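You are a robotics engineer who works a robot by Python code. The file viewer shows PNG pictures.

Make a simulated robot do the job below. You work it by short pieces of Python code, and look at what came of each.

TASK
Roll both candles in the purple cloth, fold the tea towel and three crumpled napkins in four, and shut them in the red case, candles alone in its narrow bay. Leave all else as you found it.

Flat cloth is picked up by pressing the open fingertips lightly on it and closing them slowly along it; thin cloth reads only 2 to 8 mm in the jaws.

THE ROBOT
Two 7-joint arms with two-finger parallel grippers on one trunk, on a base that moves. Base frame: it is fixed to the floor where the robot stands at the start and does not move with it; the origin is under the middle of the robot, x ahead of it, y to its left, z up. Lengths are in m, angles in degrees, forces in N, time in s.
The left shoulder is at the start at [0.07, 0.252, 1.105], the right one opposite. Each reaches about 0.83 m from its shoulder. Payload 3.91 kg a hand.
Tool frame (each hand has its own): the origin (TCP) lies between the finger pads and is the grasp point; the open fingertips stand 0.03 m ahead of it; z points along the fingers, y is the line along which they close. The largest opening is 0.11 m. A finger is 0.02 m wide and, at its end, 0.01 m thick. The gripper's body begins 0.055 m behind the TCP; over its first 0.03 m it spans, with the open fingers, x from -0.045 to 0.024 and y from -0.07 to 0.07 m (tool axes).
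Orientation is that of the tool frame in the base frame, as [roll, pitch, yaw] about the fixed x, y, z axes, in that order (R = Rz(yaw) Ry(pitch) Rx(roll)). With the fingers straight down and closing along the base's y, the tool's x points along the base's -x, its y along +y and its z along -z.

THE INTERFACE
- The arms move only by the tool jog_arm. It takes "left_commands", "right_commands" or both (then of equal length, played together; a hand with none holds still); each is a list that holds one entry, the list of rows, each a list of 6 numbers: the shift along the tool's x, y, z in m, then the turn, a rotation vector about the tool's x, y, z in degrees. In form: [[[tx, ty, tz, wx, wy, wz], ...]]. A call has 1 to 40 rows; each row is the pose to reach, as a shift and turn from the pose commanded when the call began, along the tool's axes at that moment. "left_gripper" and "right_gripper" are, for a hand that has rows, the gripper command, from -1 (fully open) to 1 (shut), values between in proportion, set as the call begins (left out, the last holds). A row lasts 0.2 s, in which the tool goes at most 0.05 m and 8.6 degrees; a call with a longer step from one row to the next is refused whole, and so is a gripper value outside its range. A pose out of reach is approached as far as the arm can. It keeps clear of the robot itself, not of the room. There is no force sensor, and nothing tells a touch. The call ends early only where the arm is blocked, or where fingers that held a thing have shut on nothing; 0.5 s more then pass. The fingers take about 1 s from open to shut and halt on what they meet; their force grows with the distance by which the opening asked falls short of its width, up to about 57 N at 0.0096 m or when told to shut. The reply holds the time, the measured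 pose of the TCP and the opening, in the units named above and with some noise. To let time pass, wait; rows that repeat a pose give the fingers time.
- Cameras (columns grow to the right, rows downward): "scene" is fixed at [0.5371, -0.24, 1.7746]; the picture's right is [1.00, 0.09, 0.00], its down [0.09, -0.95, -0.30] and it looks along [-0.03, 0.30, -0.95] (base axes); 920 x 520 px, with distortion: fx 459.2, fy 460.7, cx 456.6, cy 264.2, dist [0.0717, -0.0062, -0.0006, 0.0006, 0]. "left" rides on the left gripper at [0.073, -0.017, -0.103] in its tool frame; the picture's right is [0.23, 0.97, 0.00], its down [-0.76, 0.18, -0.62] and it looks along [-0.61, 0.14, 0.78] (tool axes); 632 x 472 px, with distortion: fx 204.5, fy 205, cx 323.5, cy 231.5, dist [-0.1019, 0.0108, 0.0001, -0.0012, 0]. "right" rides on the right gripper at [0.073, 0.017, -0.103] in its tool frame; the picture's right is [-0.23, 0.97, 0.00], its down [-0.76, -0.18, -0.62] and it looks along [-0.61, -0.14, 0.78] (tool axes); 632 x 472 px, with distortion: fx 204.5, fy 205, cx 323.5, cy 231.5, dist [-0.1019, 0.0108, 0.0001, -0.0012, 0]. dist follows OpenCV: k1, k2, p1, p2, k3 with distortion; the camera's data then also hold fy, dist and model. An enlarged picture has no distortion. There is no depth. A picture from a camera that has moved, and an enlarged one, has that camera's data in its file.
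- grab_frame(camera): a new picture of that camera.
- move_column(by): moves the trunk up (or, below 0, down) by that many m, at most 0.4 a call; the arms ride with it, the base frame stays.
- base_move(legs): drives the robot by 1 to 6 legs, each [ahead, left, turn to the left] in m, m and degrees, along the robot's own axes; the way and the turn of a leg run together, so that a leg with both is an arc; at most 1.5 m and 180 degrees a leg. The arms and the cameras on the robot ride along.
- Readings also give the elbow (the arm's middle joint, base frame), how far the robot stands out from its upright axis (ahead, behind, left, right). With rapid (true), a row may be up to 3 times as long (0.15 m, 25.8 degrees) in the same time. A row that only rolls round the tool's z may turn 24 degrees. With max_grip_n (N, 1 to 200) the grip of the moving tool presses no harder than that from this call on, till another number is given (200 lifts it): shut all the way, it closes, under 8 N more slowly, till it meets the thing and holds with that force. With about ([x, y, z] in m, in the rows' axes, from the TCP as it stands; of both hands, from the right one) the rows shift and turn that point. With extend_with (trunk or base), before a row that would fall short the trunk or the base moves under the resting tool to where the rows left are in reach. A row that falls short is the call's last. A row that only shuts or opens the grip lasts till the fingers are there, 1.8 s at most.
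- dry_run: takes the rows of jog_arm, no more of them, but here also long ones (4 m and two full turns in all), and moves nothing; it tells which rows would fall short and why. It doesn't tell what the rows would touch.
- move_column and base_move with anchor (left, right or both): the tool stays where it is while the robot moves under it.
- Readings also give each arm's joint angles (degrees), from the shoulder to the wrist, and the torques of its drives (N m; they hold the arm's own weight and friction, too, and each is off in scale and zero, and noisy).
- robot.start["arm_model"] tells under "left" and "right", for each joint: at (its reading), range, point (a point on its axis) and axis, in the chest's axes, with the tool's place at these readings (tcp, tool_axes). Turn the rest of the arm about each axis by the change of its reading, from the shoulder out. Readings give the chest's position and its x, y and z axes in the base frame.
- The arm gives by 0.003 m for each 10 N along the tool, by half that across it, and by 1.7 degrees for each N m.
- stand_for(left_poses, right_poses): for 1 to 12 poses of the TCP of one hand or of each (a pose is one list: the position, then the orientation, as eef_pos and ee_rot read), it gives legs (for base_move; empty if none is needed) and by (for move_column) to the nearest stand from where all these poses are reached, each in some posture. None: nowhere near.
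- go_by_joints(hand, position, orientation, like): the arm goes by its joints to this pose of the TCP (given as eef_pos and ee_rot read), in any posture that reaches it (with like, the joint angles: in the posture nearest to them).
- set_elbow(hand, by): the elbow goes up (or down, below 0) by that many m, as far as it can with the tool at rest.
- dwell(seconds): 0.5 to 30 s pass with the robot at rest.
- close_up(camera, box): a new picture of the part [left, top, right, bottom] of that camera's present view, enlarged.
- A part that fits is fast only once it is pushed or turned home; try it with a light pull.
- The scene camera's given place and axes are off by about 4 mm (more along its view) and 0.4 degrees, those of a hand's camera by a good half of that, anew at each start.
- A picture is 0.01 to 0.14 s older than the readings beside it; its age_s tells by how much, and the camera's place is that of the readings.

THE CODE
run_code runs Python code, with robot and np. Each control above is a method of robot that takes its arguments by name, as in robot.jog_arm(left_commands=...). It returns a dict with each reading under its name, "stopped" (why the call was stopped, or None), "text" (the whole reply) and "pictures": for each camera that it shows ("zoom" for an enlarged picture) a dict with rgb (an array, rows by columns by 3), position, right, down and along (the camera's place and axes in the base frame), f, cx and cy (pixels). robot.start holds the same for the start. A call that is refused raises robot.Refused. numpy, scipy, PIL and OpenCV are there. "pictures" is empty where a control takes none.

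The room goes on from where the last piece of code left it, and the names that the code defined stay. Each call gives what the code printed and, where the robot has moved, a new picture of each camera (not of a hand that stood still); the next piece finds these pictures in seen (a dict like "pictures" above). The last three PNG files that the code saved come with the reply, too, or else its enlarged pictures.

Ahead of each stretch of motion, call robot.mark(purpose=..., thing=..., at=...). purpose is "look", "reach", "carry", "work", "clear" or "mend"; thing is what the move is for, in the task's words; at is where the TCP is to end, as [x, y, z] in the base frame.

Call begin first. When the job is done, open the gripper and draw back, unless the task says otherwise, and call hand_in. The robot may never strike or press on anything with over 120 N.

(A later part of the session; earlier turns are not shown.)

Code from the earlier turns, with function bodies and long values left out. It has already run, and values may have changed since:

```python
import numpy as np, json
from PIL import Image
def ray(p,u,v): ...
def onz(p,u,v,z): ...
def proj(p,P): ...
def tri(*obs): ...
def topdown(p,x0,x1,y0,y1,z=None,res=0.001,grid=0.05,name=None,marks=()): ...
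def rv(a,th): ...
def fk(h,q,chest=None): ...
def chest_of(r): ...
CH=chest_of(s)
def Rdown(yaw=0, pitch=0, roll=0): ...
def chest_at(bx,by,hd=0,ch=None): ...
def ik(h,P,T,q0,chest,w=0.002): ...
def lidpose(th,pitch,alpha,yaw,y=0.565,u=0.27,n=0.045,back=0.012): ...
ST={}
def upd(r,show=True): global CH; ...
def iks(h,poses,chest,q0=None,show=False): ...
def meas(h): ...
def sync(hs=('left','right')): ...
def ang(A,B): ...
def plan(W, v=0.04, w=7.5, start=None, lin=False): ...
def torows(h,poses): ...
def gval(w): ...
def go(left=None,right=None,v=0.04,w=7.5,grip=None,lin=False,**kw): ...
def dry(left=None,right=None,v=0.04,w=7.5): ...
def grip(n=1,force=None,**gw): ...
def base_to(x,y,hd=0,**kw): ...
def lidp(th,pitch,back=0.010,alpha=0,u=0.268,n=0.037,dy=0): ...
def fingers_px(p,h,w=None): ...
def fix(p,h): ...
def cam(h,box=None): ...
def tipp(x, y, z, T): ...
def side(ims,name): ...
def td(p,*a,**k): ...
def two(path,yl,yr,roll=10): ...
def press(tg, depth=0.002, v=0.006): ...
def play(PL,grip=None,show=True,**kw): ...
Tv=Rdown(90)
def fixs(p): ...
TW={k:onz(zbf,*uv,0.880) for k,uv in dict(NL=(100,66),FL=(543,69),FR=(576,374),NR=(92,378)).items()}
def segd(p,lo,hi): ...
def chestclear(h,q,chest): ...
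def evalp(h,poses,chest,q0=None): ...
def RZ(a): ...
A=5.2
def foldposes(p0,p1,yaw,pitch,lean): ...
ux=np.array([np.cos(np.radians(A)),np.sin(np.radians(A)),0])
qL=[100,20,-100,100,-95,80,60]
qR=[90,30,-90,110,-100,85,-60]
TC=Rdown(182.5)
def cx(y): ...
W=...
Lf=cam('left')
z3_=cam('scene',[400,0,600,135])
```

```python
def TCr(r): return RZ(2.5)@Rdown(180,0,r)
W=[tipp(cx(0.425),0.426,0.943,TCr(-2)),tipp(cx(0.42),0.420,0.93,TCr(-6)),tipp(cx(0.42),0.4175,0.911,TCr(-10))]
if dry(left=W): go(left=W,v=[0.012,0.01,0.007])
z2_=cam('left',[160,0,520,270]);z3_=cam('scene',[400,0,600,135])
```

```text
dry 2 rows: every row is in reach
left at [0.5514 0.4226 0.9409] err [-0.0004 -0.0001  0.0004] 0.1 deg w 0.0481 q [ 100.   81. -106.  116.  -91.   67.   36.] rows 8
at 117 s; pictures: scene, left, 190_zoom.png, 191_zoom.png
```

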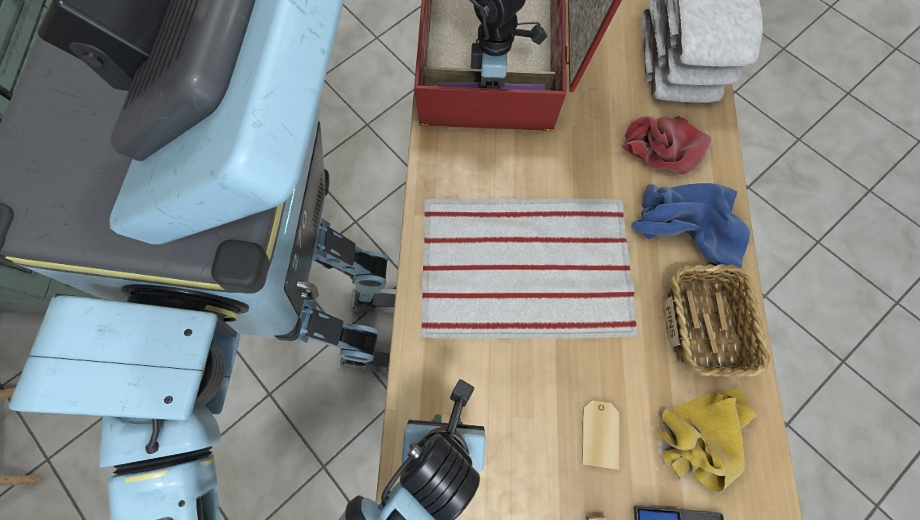

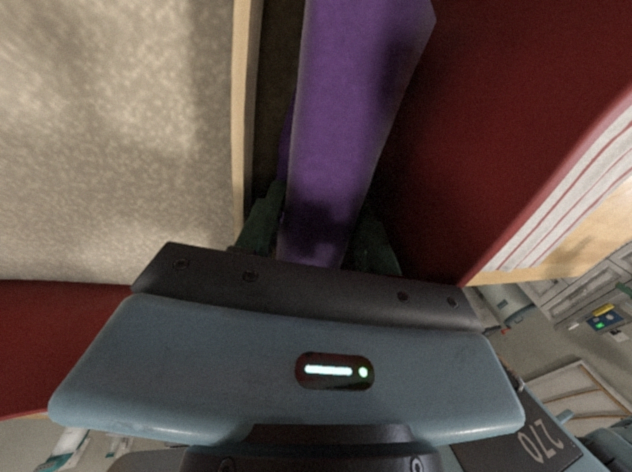

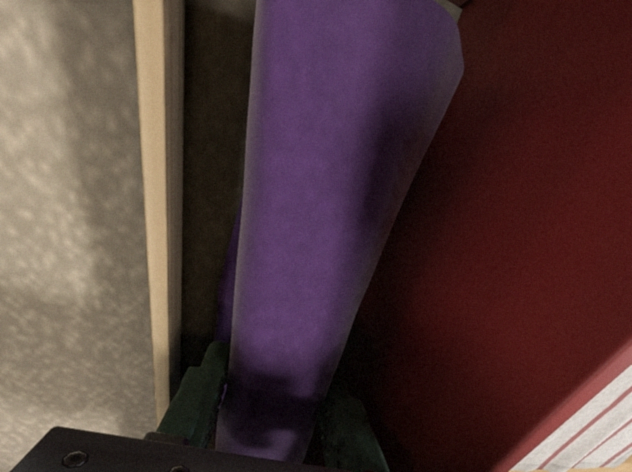

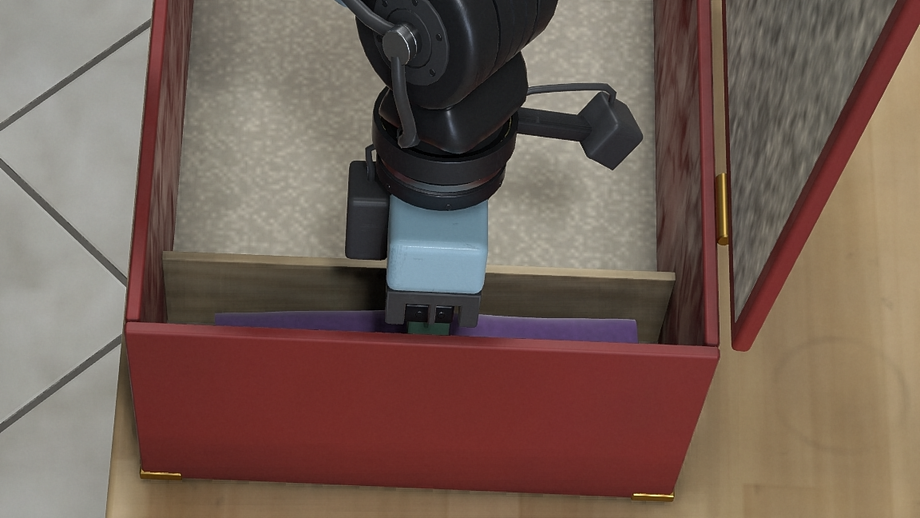

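```python
go(left=[tipp(cx(0.42),0.4168,0.904,TCr(-13))],v=0.005)
robot.mark(purpose='clear',thing='candles in the purple cloth',at=[0.552,0.44,1.06])
grip(left=0.055,force=200)
go(left=[tipp(cx(0.42),0.421,0.935,TCr(-10)),tipp(0.555,0.425,0.99,TCr(-5)),tipp(0.565,0.42,1.035,RZ(3)@Rdown(180,5,0))],v=[0.012,0.025,0.03])
z2_=cam('left',[160,0,520,270])
im=z2_['rgb'].astype(float)/255;Image.fromarray((im**0.6*255).astype(np.uint8)).resize((1100,821)).save('a.png')
```

```text
left at [0.5515 0.4234 0.9335] err [-0.0002 -0.0001  0.0003] 0.3 deg w 0.0481 q [  99.   81. -106.  114.  -88.   64.   32.] rows 2
left at [0.5516 0.4232 0.9336] err [-0.0001 -0.0003  0.0004] 0.3 deg w 0.0551 q [  99.   81. -106.  114.  -88.   64.   32.] rows 1
left at [0.5628 0.4199 1.0664] err [0.0004 0.     0.0006] 0.1 deg w 0.0551 q [115.  81. -99. 123. -90.  88.  45.] rows 7
at 121 s; pictures: scene, left, a.png
```

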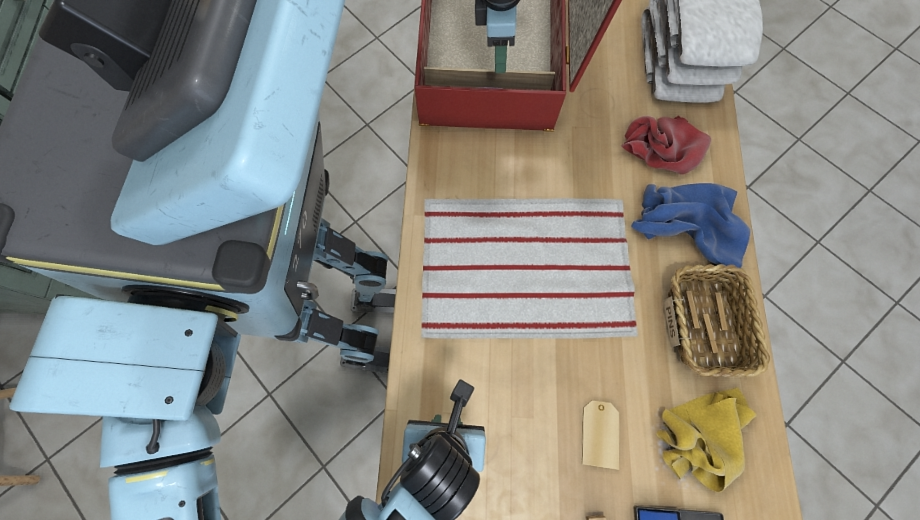

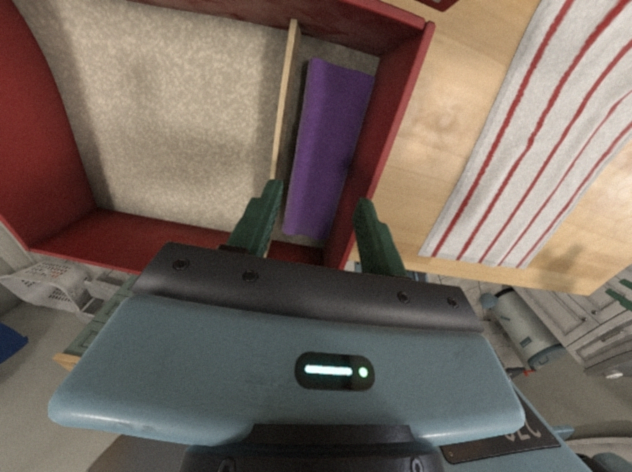

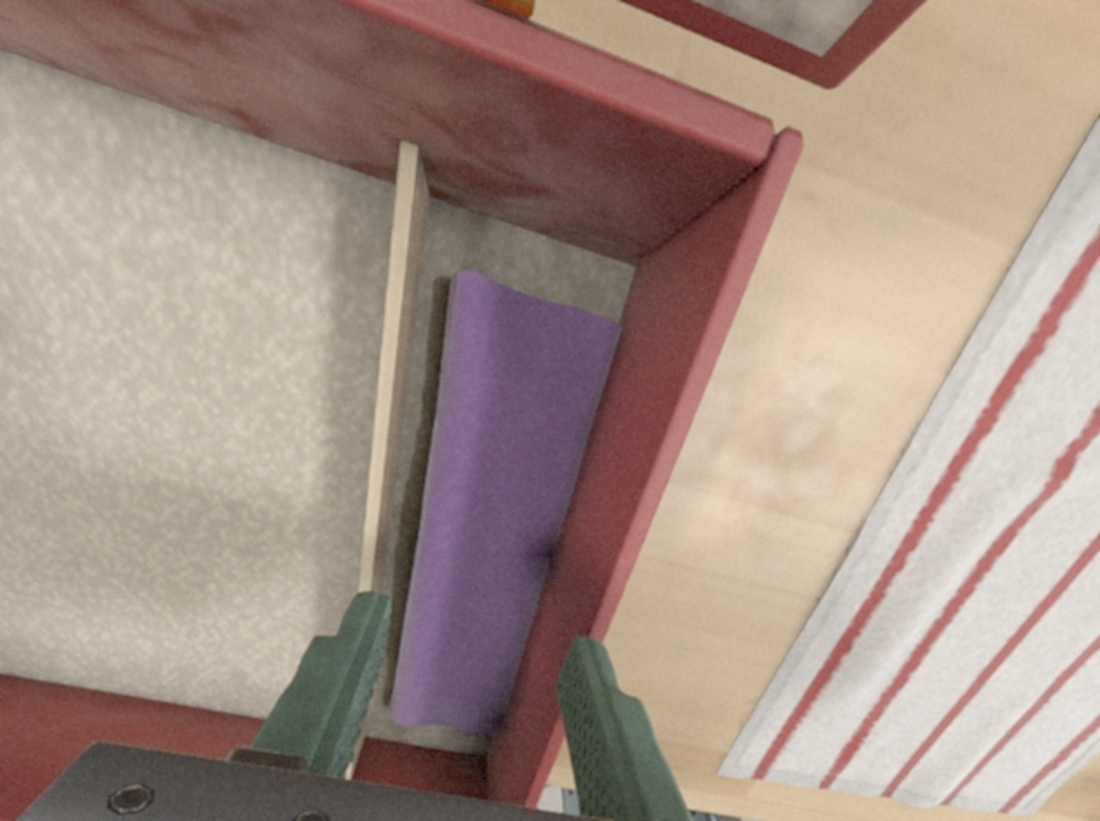

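```python
uy=np.array([-ux[1],ux[0],0])
Sc=fixs(cam('scene'))
def foldp(p0,p1,yaw0,yaw1,pitch0,pitch1,lean,zh,apex=0.105):
    out=[]
    for f,z,l in((0,0,0),(0.06,0.025,0),(0.25,0.75*apex,0.15),(0.5,apex,0.45),(0.75,0.7*apex,0.8),(0.93,0.028,1),(1,0.012,1)):
        p=p0+(p1-p0)*f
        out.append(tipp(p[0],p[1],zh+z,RZ(A)@rv([1,0,0],np.radians(lean*l))@RZ(yaw0+(yaw1-yaw0)*l)@Rdown(YB[0],pitch0+(pitch1-pitch0)*l)))
    return out
nR=TW['NR']+0.025*ux+0.018*uy;nL=TW['NL']+0.025*ux-0.05*uy
fR=TW['FR']-0.025*ux+0.018*uy;fL=TW['FL']-0.025*ux-0.05*uy
for pi in(25,30,35,40):
  for y0 in(0,20,-20):
    YB=[180];print(pi,y0,'far',evalp('left',foldp(fR,fL,y0,0,pi,pi,-25,0.88),CH,qL))
for pi in(-10,-20):
  for le in(0,-10,-20):
    YB=[0];print(pi,le,'near',evalp('right',foldp(nR,nL,-15,0,0,pi,le,0.88),CH,qR))
```

```text
25 0 far (np.float64(0.018), np.float64(0.006), 20, 76, -20, 70)
25 20 far (np.float64(0.039), np.float64(0.006), 23, 76, -20, 75)
25 -20 far (np.float64(0.004), np.float64(0.006), 16, 76, -20, 61)
30 0 far (np.float64(0.009), np.float64(0.006), 22, 80, -20, 69)
30 20 far (np.float64(0.035), np.float64(0.006), 25, 80, -20, 76)
30 -20 far (np.float64(0.0), np.float64(0.021), 31, 80, -14, 54)
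35 0 far (np.float64(0.001), np.float64(0.006), 25, 84, -20, 66)
35 20 far (np.float64(0.032), np.float64(0.006), 27, 84, -20, 77)
35 -20 far (np.float64(0.0), np.float64(0.031), 41, 84, -10, 52)
40 0 far (np.float64(0.0), np.float64(0.011), 32, 86, -19, 60)
40 20 far (np.float64(0.03), np.float64(0.005), 29, 86, -20, 78)
40 -20 far (np.float64(0.0), np.float64(0.038), 48, 87, -7, 51)
-10 0 near (np.float64(0.0), np.float64(0.045), 94, 130, -4, 91)
-10 -10 near (np.float64(0.0), np.float64(0.028), 86, 130, -11, 95)
-10 -20 near (np.float64(0.0), np.float64(0.012), 77, 130, -18, 101)
-20 0 near (np.float64(0.0), np.float64(0.044), 87, 130, -4, 91)
-20 -10 near (np.float64(0.0), np.float64(0.028), 79, 130, -11, 96)
-20 -20 near (np.float64(0.0), np.float64(0.012), 70, 130, -18, 103)
at 121 s; pictures: none, as the robot has not moved
```

```python
TLf=RZ(A-8)@Rdown(180,35);TRn=RZ(A-12)@Rdown(0,0)
WL=[tipp(0.62,0.30,1.04,RZ(2)@Rdown(180,12)),tipp(0.77,0.06,0.98,RZ(0)@Rdown(180,28)),tipp(fR[0]-0.005,fR[1],0.91,TLf)]
WR=[tipp(0.52,-0.22,0.965,Rdown(-68,0,11)),tipp(0.495,-0.13,0.94,Rdown(-25,0,3)),tipp(nR[0],nR[1],0.91,TRn)]
robot.mark(purpose='reach',thing='tea towel',at=list(WL[-1][0]))
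if dry(left=WL,right=WR): go(left=WL,right=WR,grip={'left':0.034,'right':0.034},v=[0.045,0.045,0.03])
Lf=cam('left');Rf=cam('right')
side([td(Lf,0.76,0.96,-0.14,0.06,z=0.881,res=0.0004,grid=0.02,marks=[fR]),td(Rf,0.39,0.59,-0.18,0.02,z=0.882,res=0.0004,grid=0.02,marks=[nR])],'a.png')
```

```text
dry 15 rows: every row is in reach
left at [ 0.8264 -0.055   0.9403] err [-0.0009 -0.0003 -0.    ] 0.1 deg w 0.034 q [  93.  -12. -103.   43. -122.   58.   67.] rows 15
right at [ 0.4834 -0.0921  0.94  ] err [-0.0005 -0.0002 -0.    ] 0.2 deg w 0.034 q [  87.   37.  -95.  132. -110.   88.  -78.] rows 15
at 124 s; pictures: scene, right, left, a.png
```

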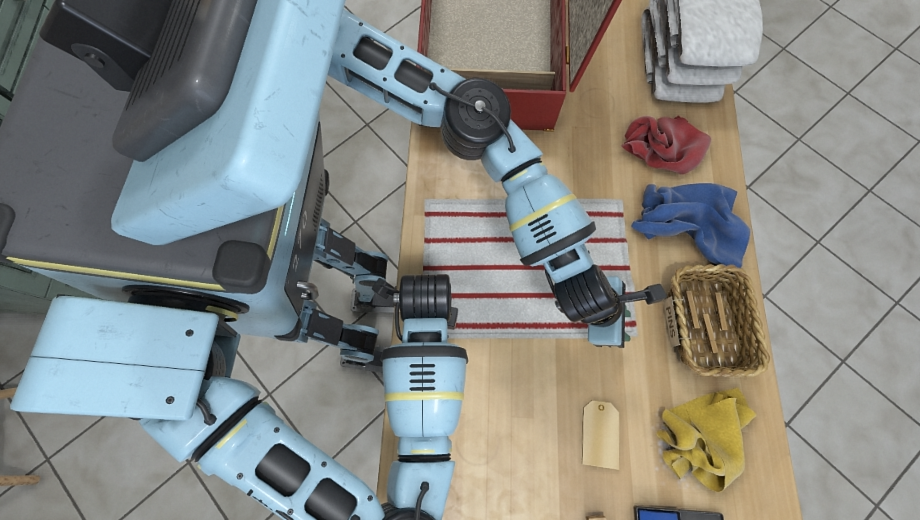

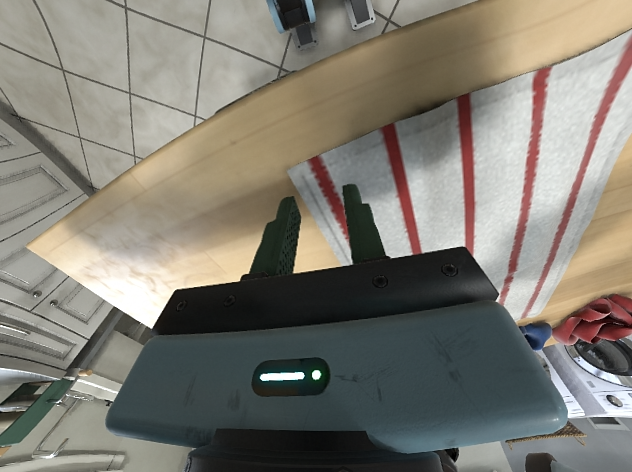

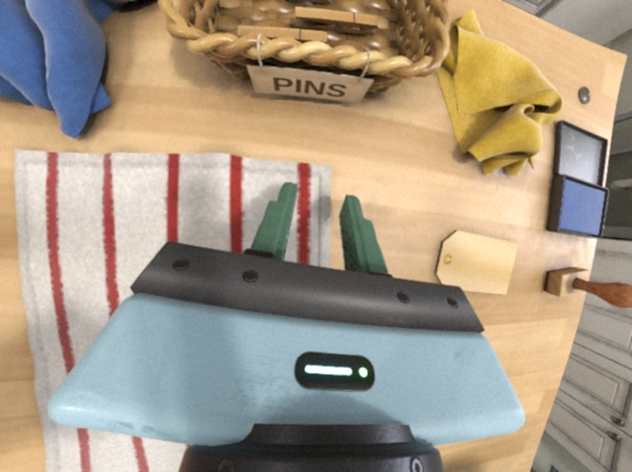

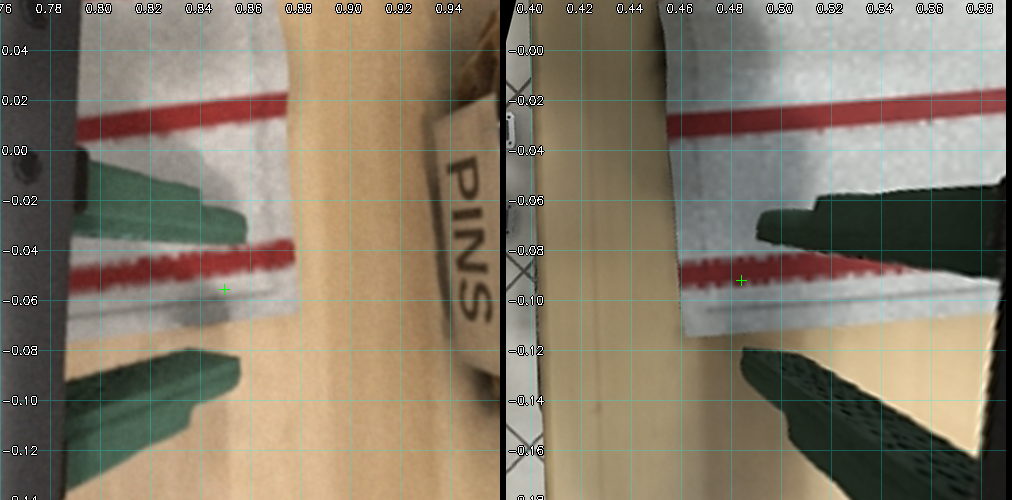

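```python
ZH={'left':0.8805,'right':0.882}
press({'left':(0.857,-0.0475,TLf),'right':(0.484,-0.0925,TRn)},depth=0.0015)
zl=cam('left',[240,130,400,250]);zr=cam('right',[240,130,400,250]);a=[zl['rgb'],zr['rgb']]
grip(left=0,right=0,force=7)
zl=cam('left',[240,130,400,250]);zr=cam('right',[240,130,400,250])
Image.fromarray(np.vstack([np.hstack(a),np.hstack([zl['rgb'],zr['rgb']])])).save('a.png')
```

```text
give {'left': np.float64(0.0044), 'right': np.float64(0.001)}
give {'left': np.float64(0.0044), 'right': np.float64(0.0029)}
left tips [ 0.8572 -0.048   0.8892] low corner z 0.8834
right tips [ 0.4839 -0.0927  0.8814] low corner z 0.8814
left at [ 0.84   -0.0474  0.9137] err [ 0.0002 -0.0007  0.0044] 0.3 deg w 0.0024 q [  90.  -16. -103.   32. -121.   52.   62.] rows 1
right at [ 0.4838 -0.0923  0.9115] err [-0.0002  0.0002  0.003 ] 0.2 deg w 0.0027 q [  84.   37.  -97.  130. -114.   86.  -79.] rows 1
at 128 s; pictures: scene, right, left, a.png
```

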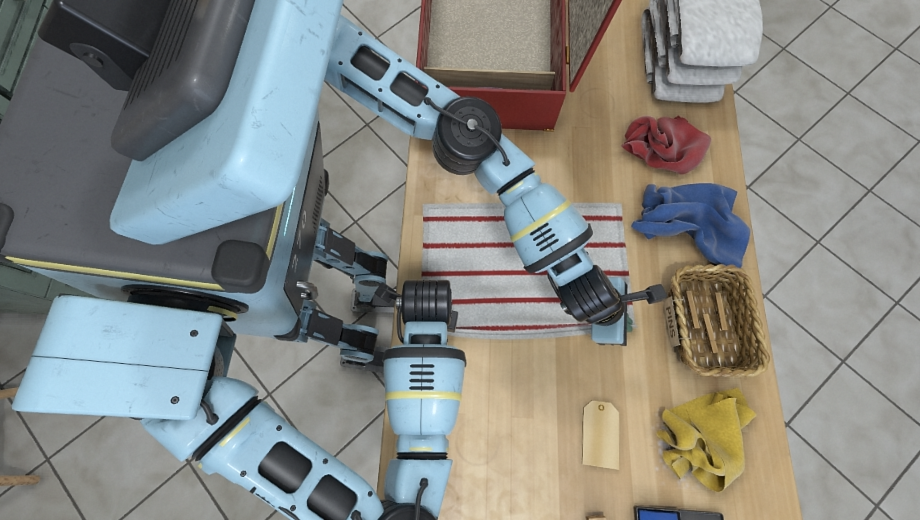

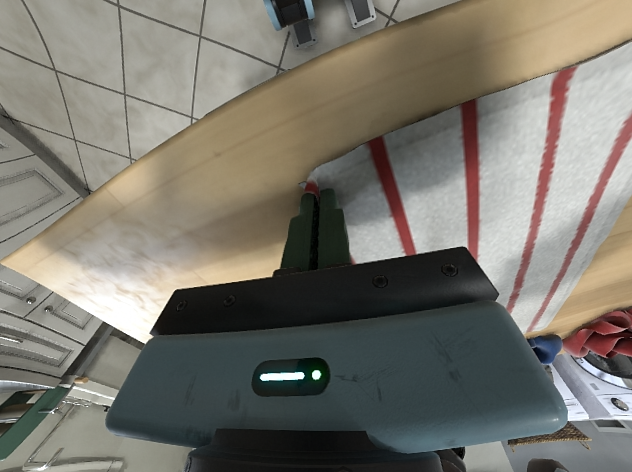

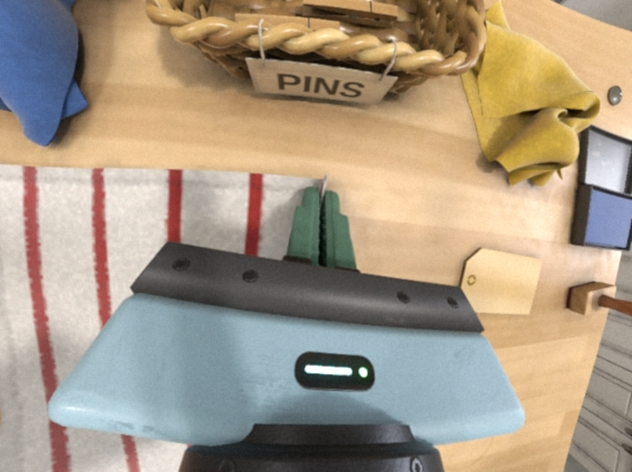

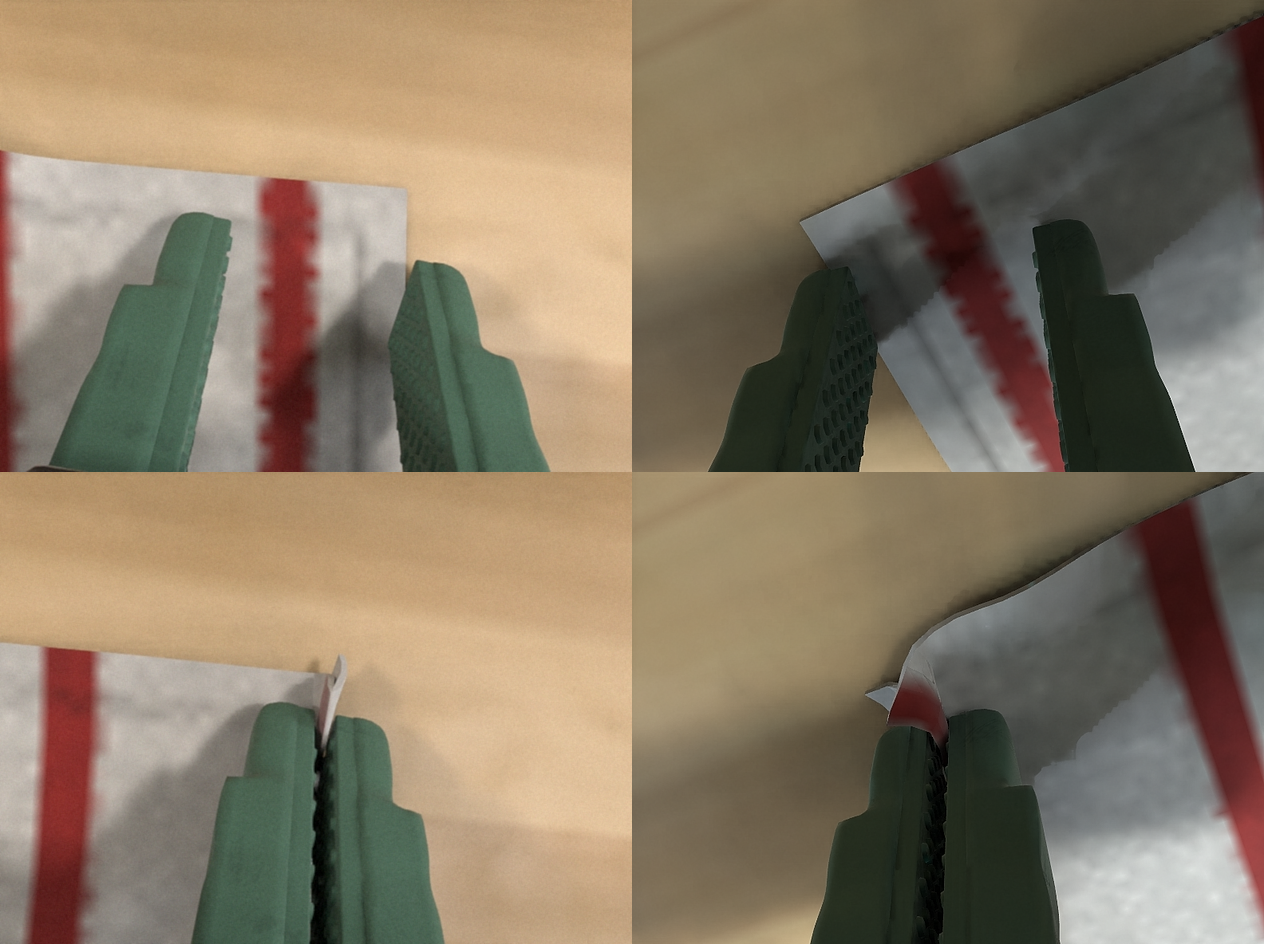

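```python
Sc=fixs(cam('scene',[380,170,800,400]))
Image.fromarray(td(Sc,0.40,0.92,-0.16,0.26,z=0.881,res=0.0006,grid=0.02)).save('a.png')
Lf=cam('left');Rf=cam('right')
print('FL left cam',onz(Lf,0,163,0.883),'NL right cam',onz(Rf,632,31,0.881))
```

```text
FL left cam [0.8547 0.2008 0.883 ] NL right cam [0.4391 0.1031 0.881 ]
at 128 s; pictures: a.png
```

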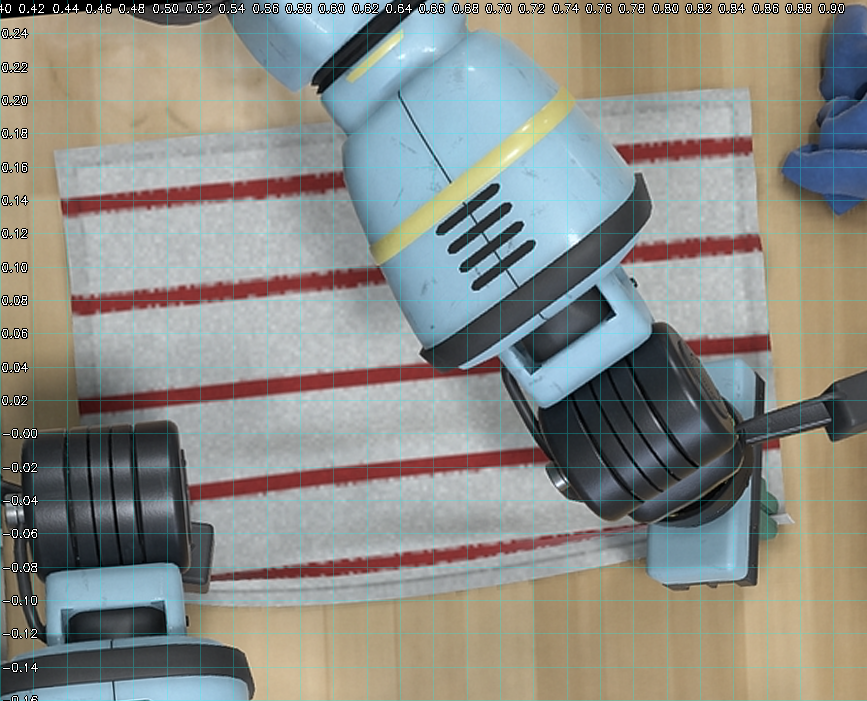

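```python
def tips(h):
    P,T=meas(h);return P+0.03*T[:,2]
YB=[180];WL=foldp(np.array([0.857,-0.0475]),np.array([0.8355,0.177]),-8,0,35,28,-28,0.884)[1:]
YB=[0];WR=foldp(np.array([0.484,-0.0925]),np.array([0.461,0.137]),-12,3,0,-10,-18,0.883)[1:]
robot.mark(purpose='work',thing='tea towel',at=list(WL[-1][0]))
if dry(left=WL,right=WR): go(left=WL,right=WR,v=[0.015,0.025,0.025,0.025,0.022,0.012],max_grip_n=40)
Sc=fixs(cam('scene',[380,140,800,380]))
Image.fromarray(td(Sc,0.40,0.92,-0.06,0.26,z=0.881,res=0.0006,grid=0.02)).save('a.png')
```

```text
dry 9 rows: every row is in reach
left at [0.82   0.1886 0.9239] err [-0.0003  0.0005  0.0004] 0.2 deg w 0.0024 q [  88.   35.  -95.   78. -109.   37.   63.] rows 16
right at [0.4661 0.1468 0.9253] err [ 0.0008 -0.      0.0005] 0.2 deg w 0.0022 q [  90.  -18. -102.   79.  -90.   98.  -88.] rows 16
at 132 s; pictures: scene, right, left, a.png
```

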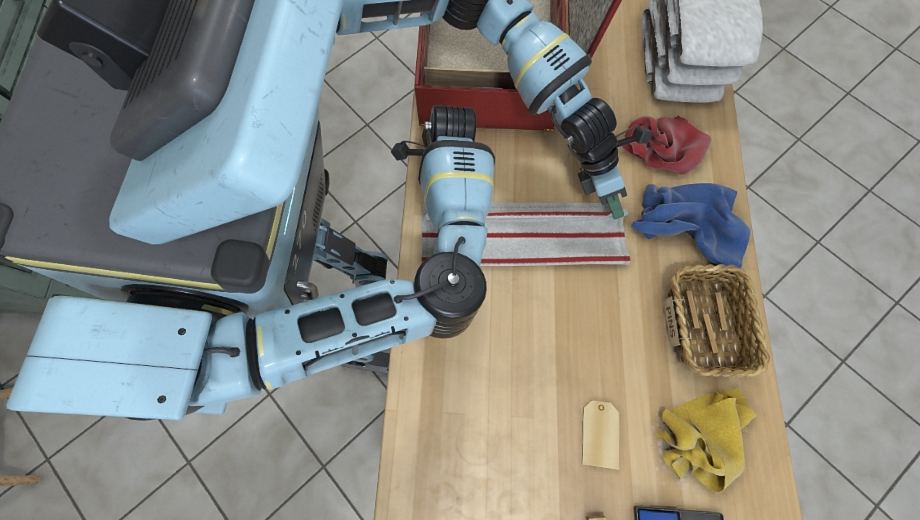

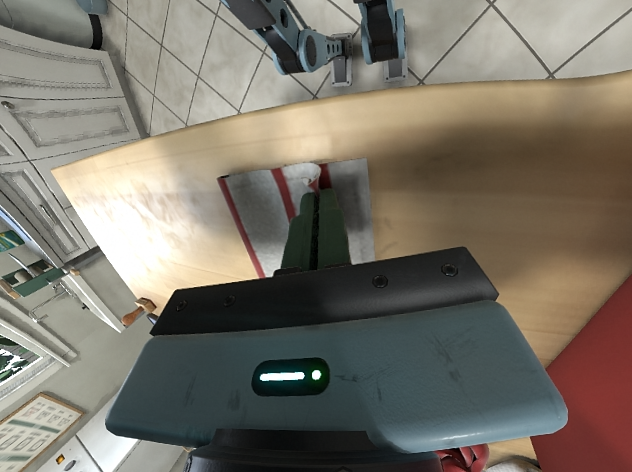

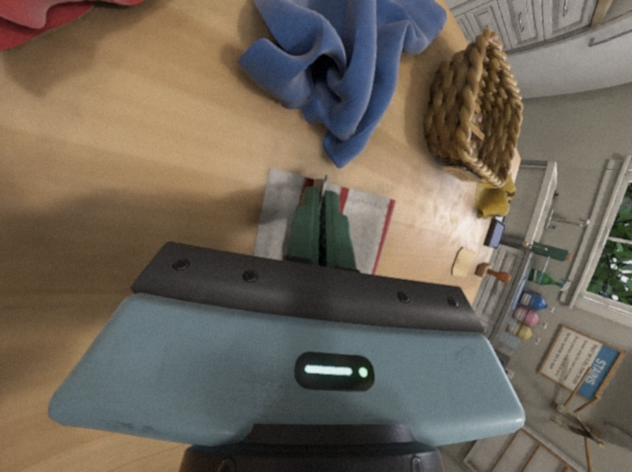

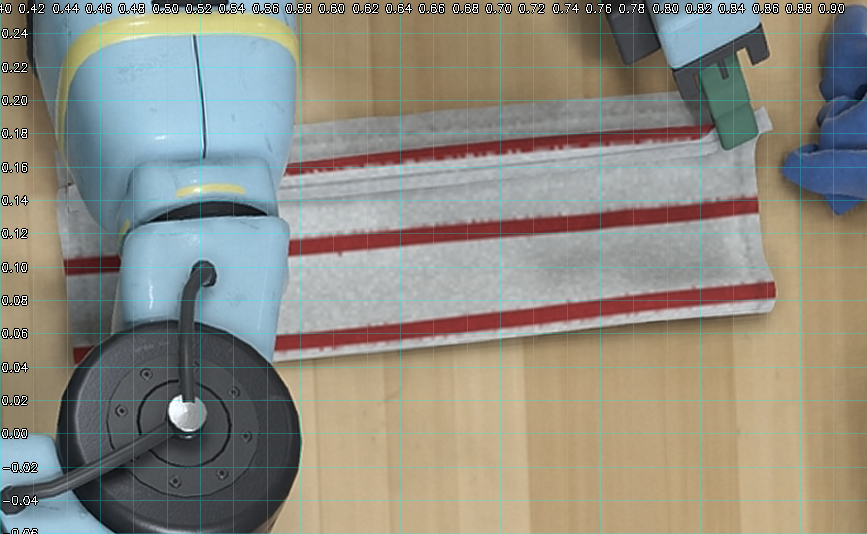

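```python
robot.mark(purpose='work',thing='tea towel',at=[0.83,0.23,0.92])
grip(left=0.016,right=0.016,force=200)
def TLe(lean,pi=28): return RZ(A)@rv([1,0,0],np.radians(lean))@Rdown(180,pi)
def TRe(lean,pi=-10): return RZ(A+3)@rv([1,0,0],np.radians(lean))@Rdown(0,pi)
pl=np.array([0.8355,0.177,0]);pr=np.array([0.461,0.137,0])
WL=[tipp(*(pl+d*uy)[:2],z,TLe(l)) for d,z,l in((0.004,0.890,-14),(0.018,0.8872,-3),(0.05,0.8868,0),(0.06,0.91,0))]
WR=[tipp(*(pr+d*uy)[:2],z,TRe(l)) for d,z,l in((0.004,0.888,-9),(0.018,0.8856,-2),(0.05,0.8852,0),(0.055,0.91,0))]
if dry(left=WL,right=WR): go(left=WL,right=WR,v=[0.006,0.008,0.012,0.02])
Sc=fixs(cam('scene',[380,140,800,380]))
Image.fromarray(td(Sc,0.40,0.92,-0.06,0.26,z=0.881,res=0.0006,grid=0.02)).save('a.png')
```

```text
left at [0.8203 0.1888 0.9244] err [-0.      0.0007  0.0009] 0.2 deg w 0.0154 q [  88.   35.  -95.   78. -109.   37.   63.] rows 1
right at [0.4649 0.1469 0.9244] err [-0.0004  0.0001 -0.0004] 0.2 deg w 0.0162 q [  90.  -18. -102.   79.  -90.   98.  -87.] rows 1
dry 6 rows: every row is in reach
left at [0.8162 0.235  0.9415] err [ 0.0002 -0.0005  0.0003] 0.3 deg w 0.0154 q [  98.   32. -104.   80. -118.   58.   66.] rows 9
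right at [0.4614 0.1923 0.9406] err [ 0.0002 -0.0002 -0.0007] 0.1 deg w 0.0162 q [ 89. -15. -96.  84. -94.  86. -89.] rows 9
at 134 s; pictures: scene, right, left, a.png
```

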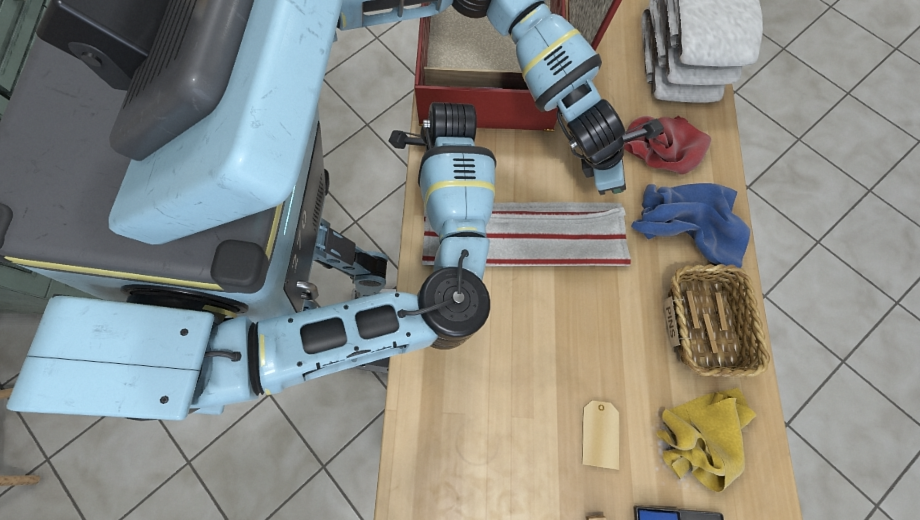

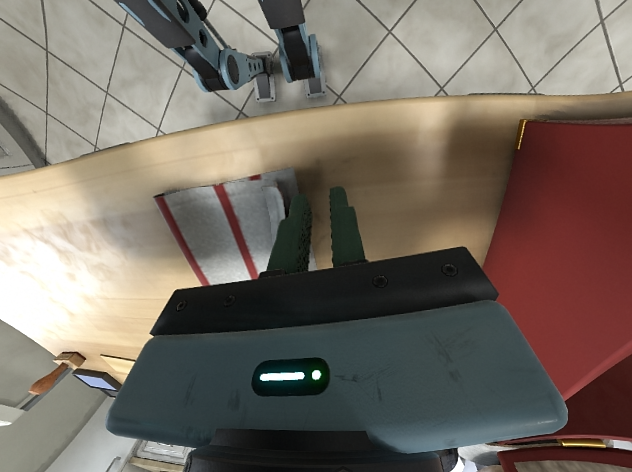

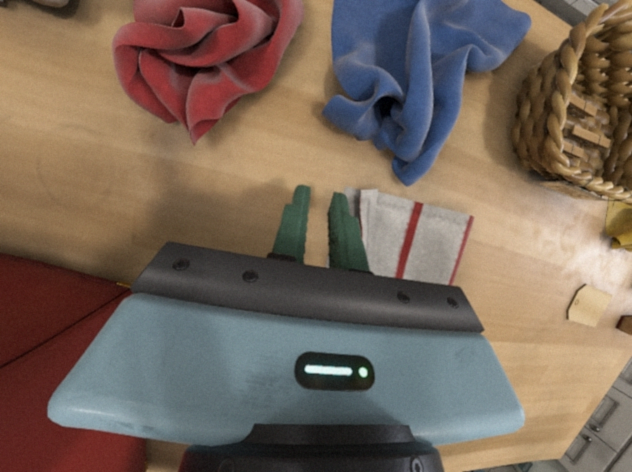

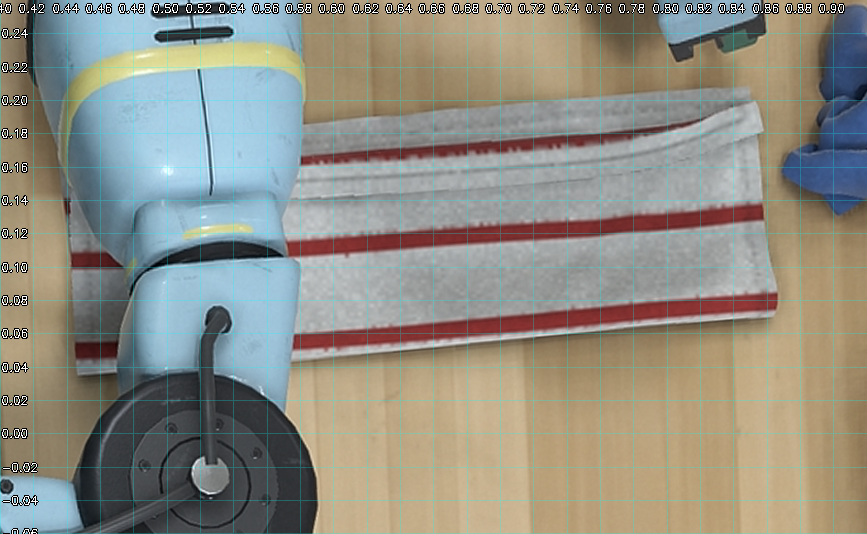

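```python
z1_=cam('left',[320,170,490,297]);z2_=cam('right',[140,150,330,292]);z3_=cam('scene',[490,180,650,270])
```

```text
at 134 s; pictures: 224_zoom.png, 225_zoom.png, 226_zoom.png
```

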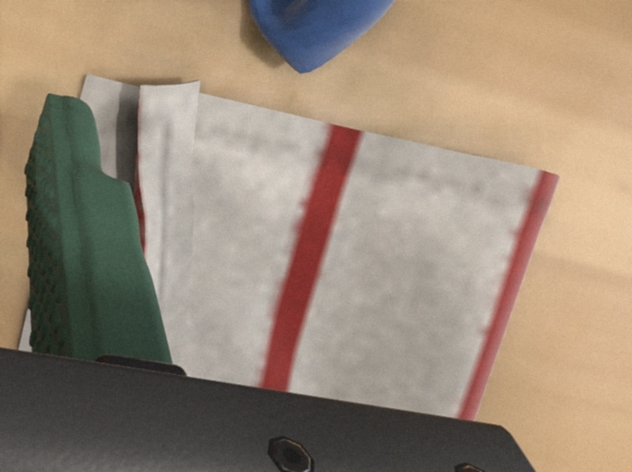

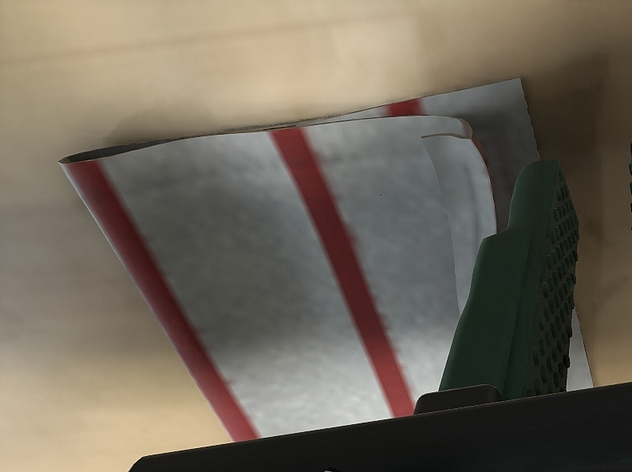

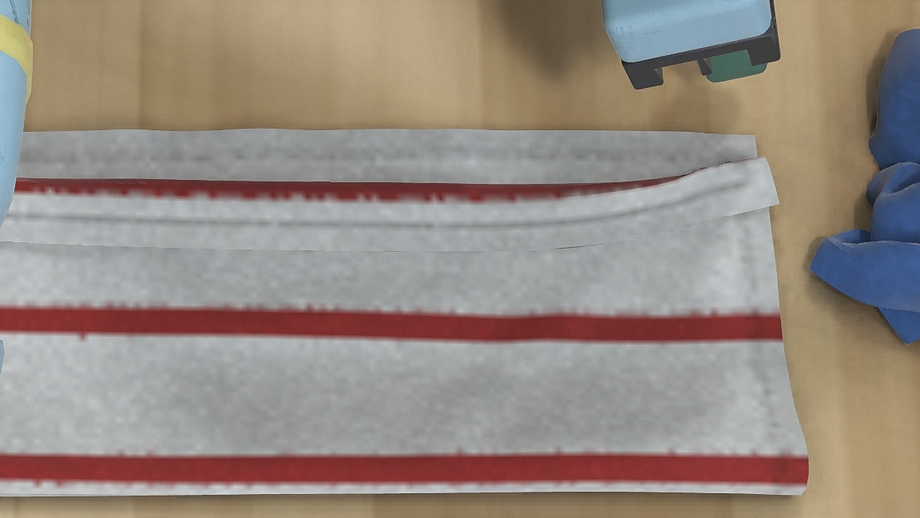

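```python
def Tpair(h,az,tilt=25,lean=0):
    # closing along the direction az (0: x); hands lean apart by tilt; lean>0: tips point toward +az
    sg=1 if h=='left' else -1
    return RZ(az)@Rdown(90*sg,lean,-tilt*sg)
tl=np.array([0.6475,0.160]);tr=np.array([0.656,0.069])
WL=[tipp(0.77,0.225,0.94,RZ(A)@Rdown(150,18,-8)),tipp(0.68,0.18,0.93,RZ(A)@Rdown(105,4,-21)),tipp(*tl,0.912,Tpair('left',A))]
WR=[tipp(0.50,0.14,0.94,RZ(A)@Rdown(-25,-5,8)),tipp(0.60,0.07,0.935,RZ(A)@Rdown(-72,0,21)),tipp(*tr,0.912,Tpair('right',A))]
robot.mark(purpose='reach',thing='tea towel',at=list(WL[-1][0]))
if dry(left=WL,right=WR): go(left=WL,right=WR,grip={'left':0.046,'right':0.046},v=0.035)
Lf=cam('left');Rf=cam('right')
side([td(Lf,0.52,0.78,0.0,0.24,z=0.882,res=0.0005,grid=0.02,marks=[tl]),td(Rf,0.52,0.78,0.0,0.24,z=0.883,res=0.0005,grid=0.02,marks=[tr])],'a.png')
```

```text
dry 14 rows: every row is in reach
left at [0.6459 0.1724 0.9443] err [-0.0005 -0.0002  0.0009] 0.1 deg w 0.0464 q [  96.   45. -101.  104.  -87.   53.  -30.] rows 14
right at [0.6577 0.056  0.943 ] err [ 0.0006 -0.0004 -0.0004] 0.2 deg w 0.0462 q [ 82.  18. -81.  87. -98.  69. -30.] rows 14
at 138 s; pictures: scene, right, left, a.png
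```

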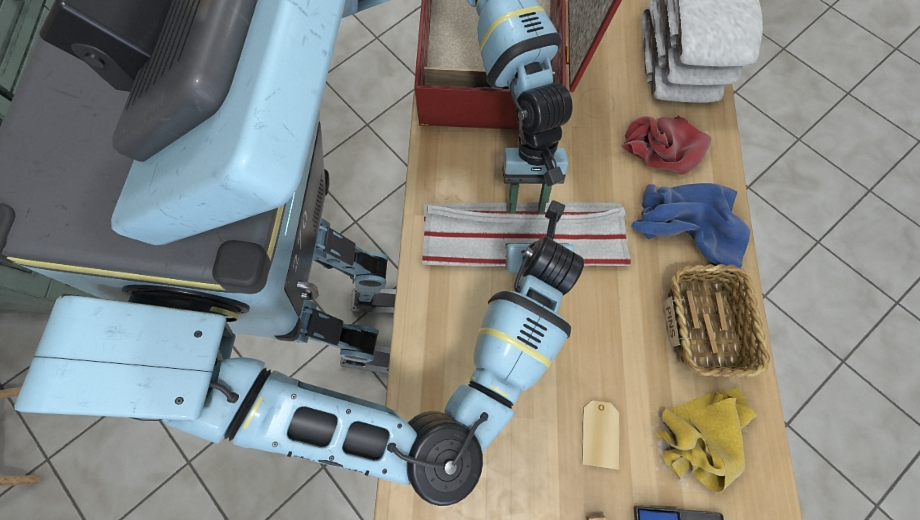

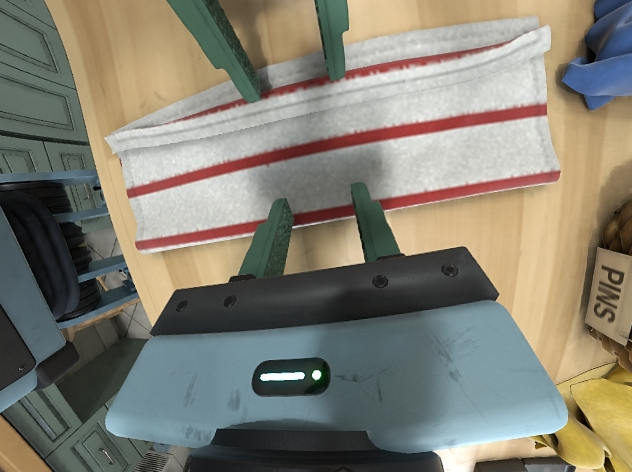

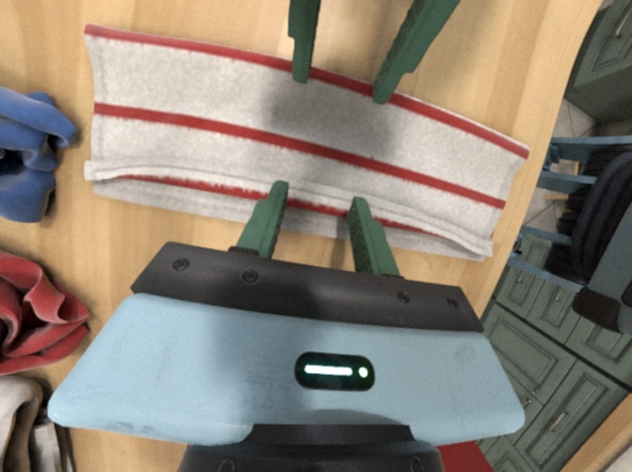

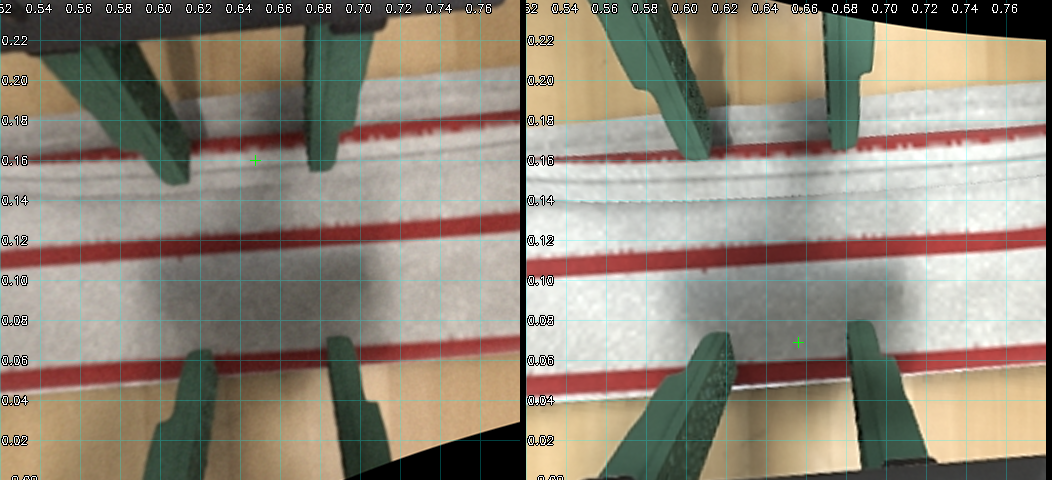

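```python
def mid(p,a,b,z): return (onz(p,*a,z)+onz(p,*b,z))/2
ml=[mid(Lf,(84,29),(528,155),0.885),mid(Lf,(95,194),(490,257),0.881)]
mr=[mid(Rf,(138,253),(560,179),0.885),mid(Rf,(116,128),(538,17),0.882)]
print(ml,mr)
xl=np.interp(0.155,[ml[0][1],ml[1][1]],[ml[0][0],ml[1][0]]);xr=np.interp(0.072,[mr[0][1],mr[1][1]],[mr[0][0],mr[1][0]]);print(xl,xr)
if abs(xl-0.647)<0.008 and abs(xr-0.656)<0.008:
    ZH={'left':0.8825,'right':0.8835}
    press({'left':(xl,0.155,Tpair('left',A)),'right':(xr,0.072,Tpair('right',A))},depth=0.002)
    grip(left=0,right=0,force=7)
```

```text
[array([0.6567, 0.0623, 0.885 ]), array([0.64  , 0.1885, 0.881 ])] [array([0.6543, 0.0511, 0.885 ]), array([0.6493, 0.1871, 0.882 ])]
0.6444444554904668 0.6535391178276515
give {'left': np.float64(0.0004), 'right': np.float64(0.0008)}
give {'left': np.float64(0.002), 'right': np.float64(0.0027)}
left tips [0.6441 0.1551 0.8847] low corner z 0.8805
right tips [0.6535 0.0714 0.8864] low corner z 0.8822
left at [0.6433 0.1668 0.912 ] err [ 0.     -0.0008  0.0021] 0.4 deg w 0.0076 q [  93.   44. -102.  102.  -90.   50.  -29.] rows 1
right at [0.6552 0.0594 0.9135] err [0.0005 0.     0.0026] 0.2 deg w 0.0027 q [  80.   17.  -82.   84. -100.   66.  -32.] rows 1
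at 143 s; pictures: scene, right, left
```

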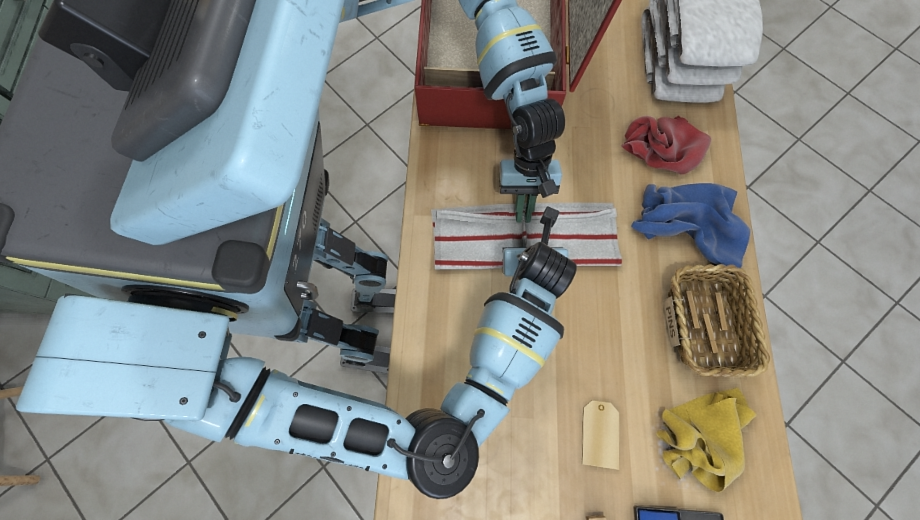

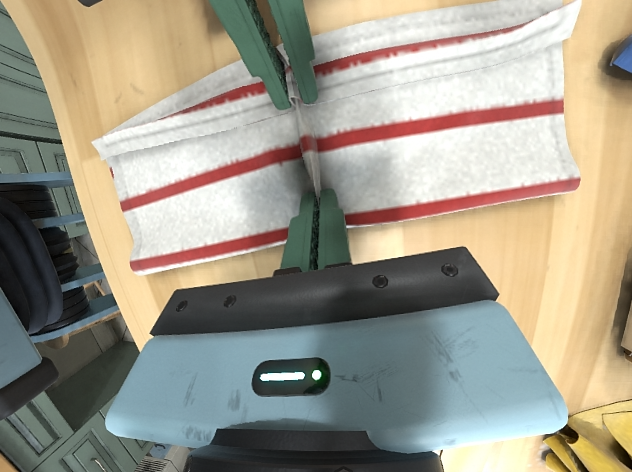

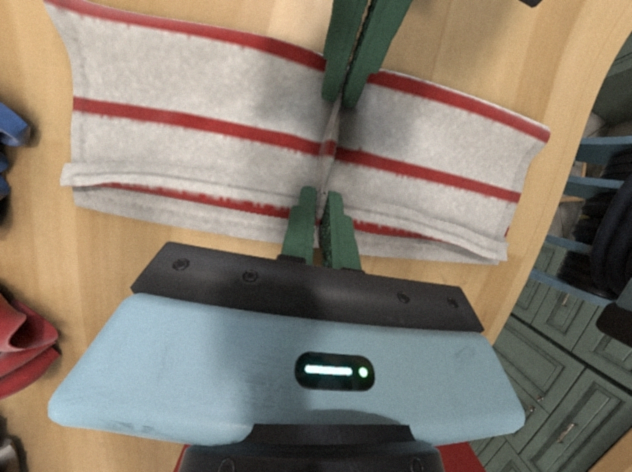

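```python
def pair(c,z,az,half,tilt=25,lean=0,dz=0.0015):
    u=RZ(az)@np.array([0,1.,0]);c=np.array([c[0],c[1],0])
    return tipp(*(c+half*u)[:2],z,Tpair('left',az,tilt,lean)),tipp(*(c-half*u)[:2],z+dz,Tpair('right',az,tilt,lean))
def pairs(lst,half,**k):
    ps=[pair(c,z,az,half,lean=ln,**k) for c,z,az,ln in lst];return dict(left=[p[0] for p in ps],right=[p[1] for p in ps])
tl,tr=tips('left'),tips('right');c0=(tl+tr)[:2]/2;half=np.linalg.norm((tl-tr)[:2])/2+0.001;print(c0,half)
W=pairs([(c0,0.92,5.5,0),(c0+[-0.005,0],1.02,5,5),(c0+[-0.02,0],1.11,4,12),((0.605,0.115),1.205,2.5,25)],half)
robot.mark(purpose='work',thing='tea towel',at=list(W['left'][-1][0]))
if dry(**W): go(**W,v=[0.015,0.025,0.025,0.03],max_grip_n=40)
z1_=cam('scene',[380,60,660,280])
```

```text
[0.6494 0.1132] 0.042327460384889014
dry 9 rows: every row is in reach
left at [0.5904 0.1679 1.2332] err [-0.0007 -0.0016 -0.0003] 0.3 deg w 0.0035 q [126.  54. -85. 128. -83.  70. -15.] rows 15
right at [0.5961 0.0608 1.2341] err [ 0.0002  0.0013 -0.0009] 0.2 deg w 0.0027 q [109.  20. -68. 113. -99.  84.  -4.] rows 15
at 147 s; pictures: scene, right, left, 238_zoom.png
```

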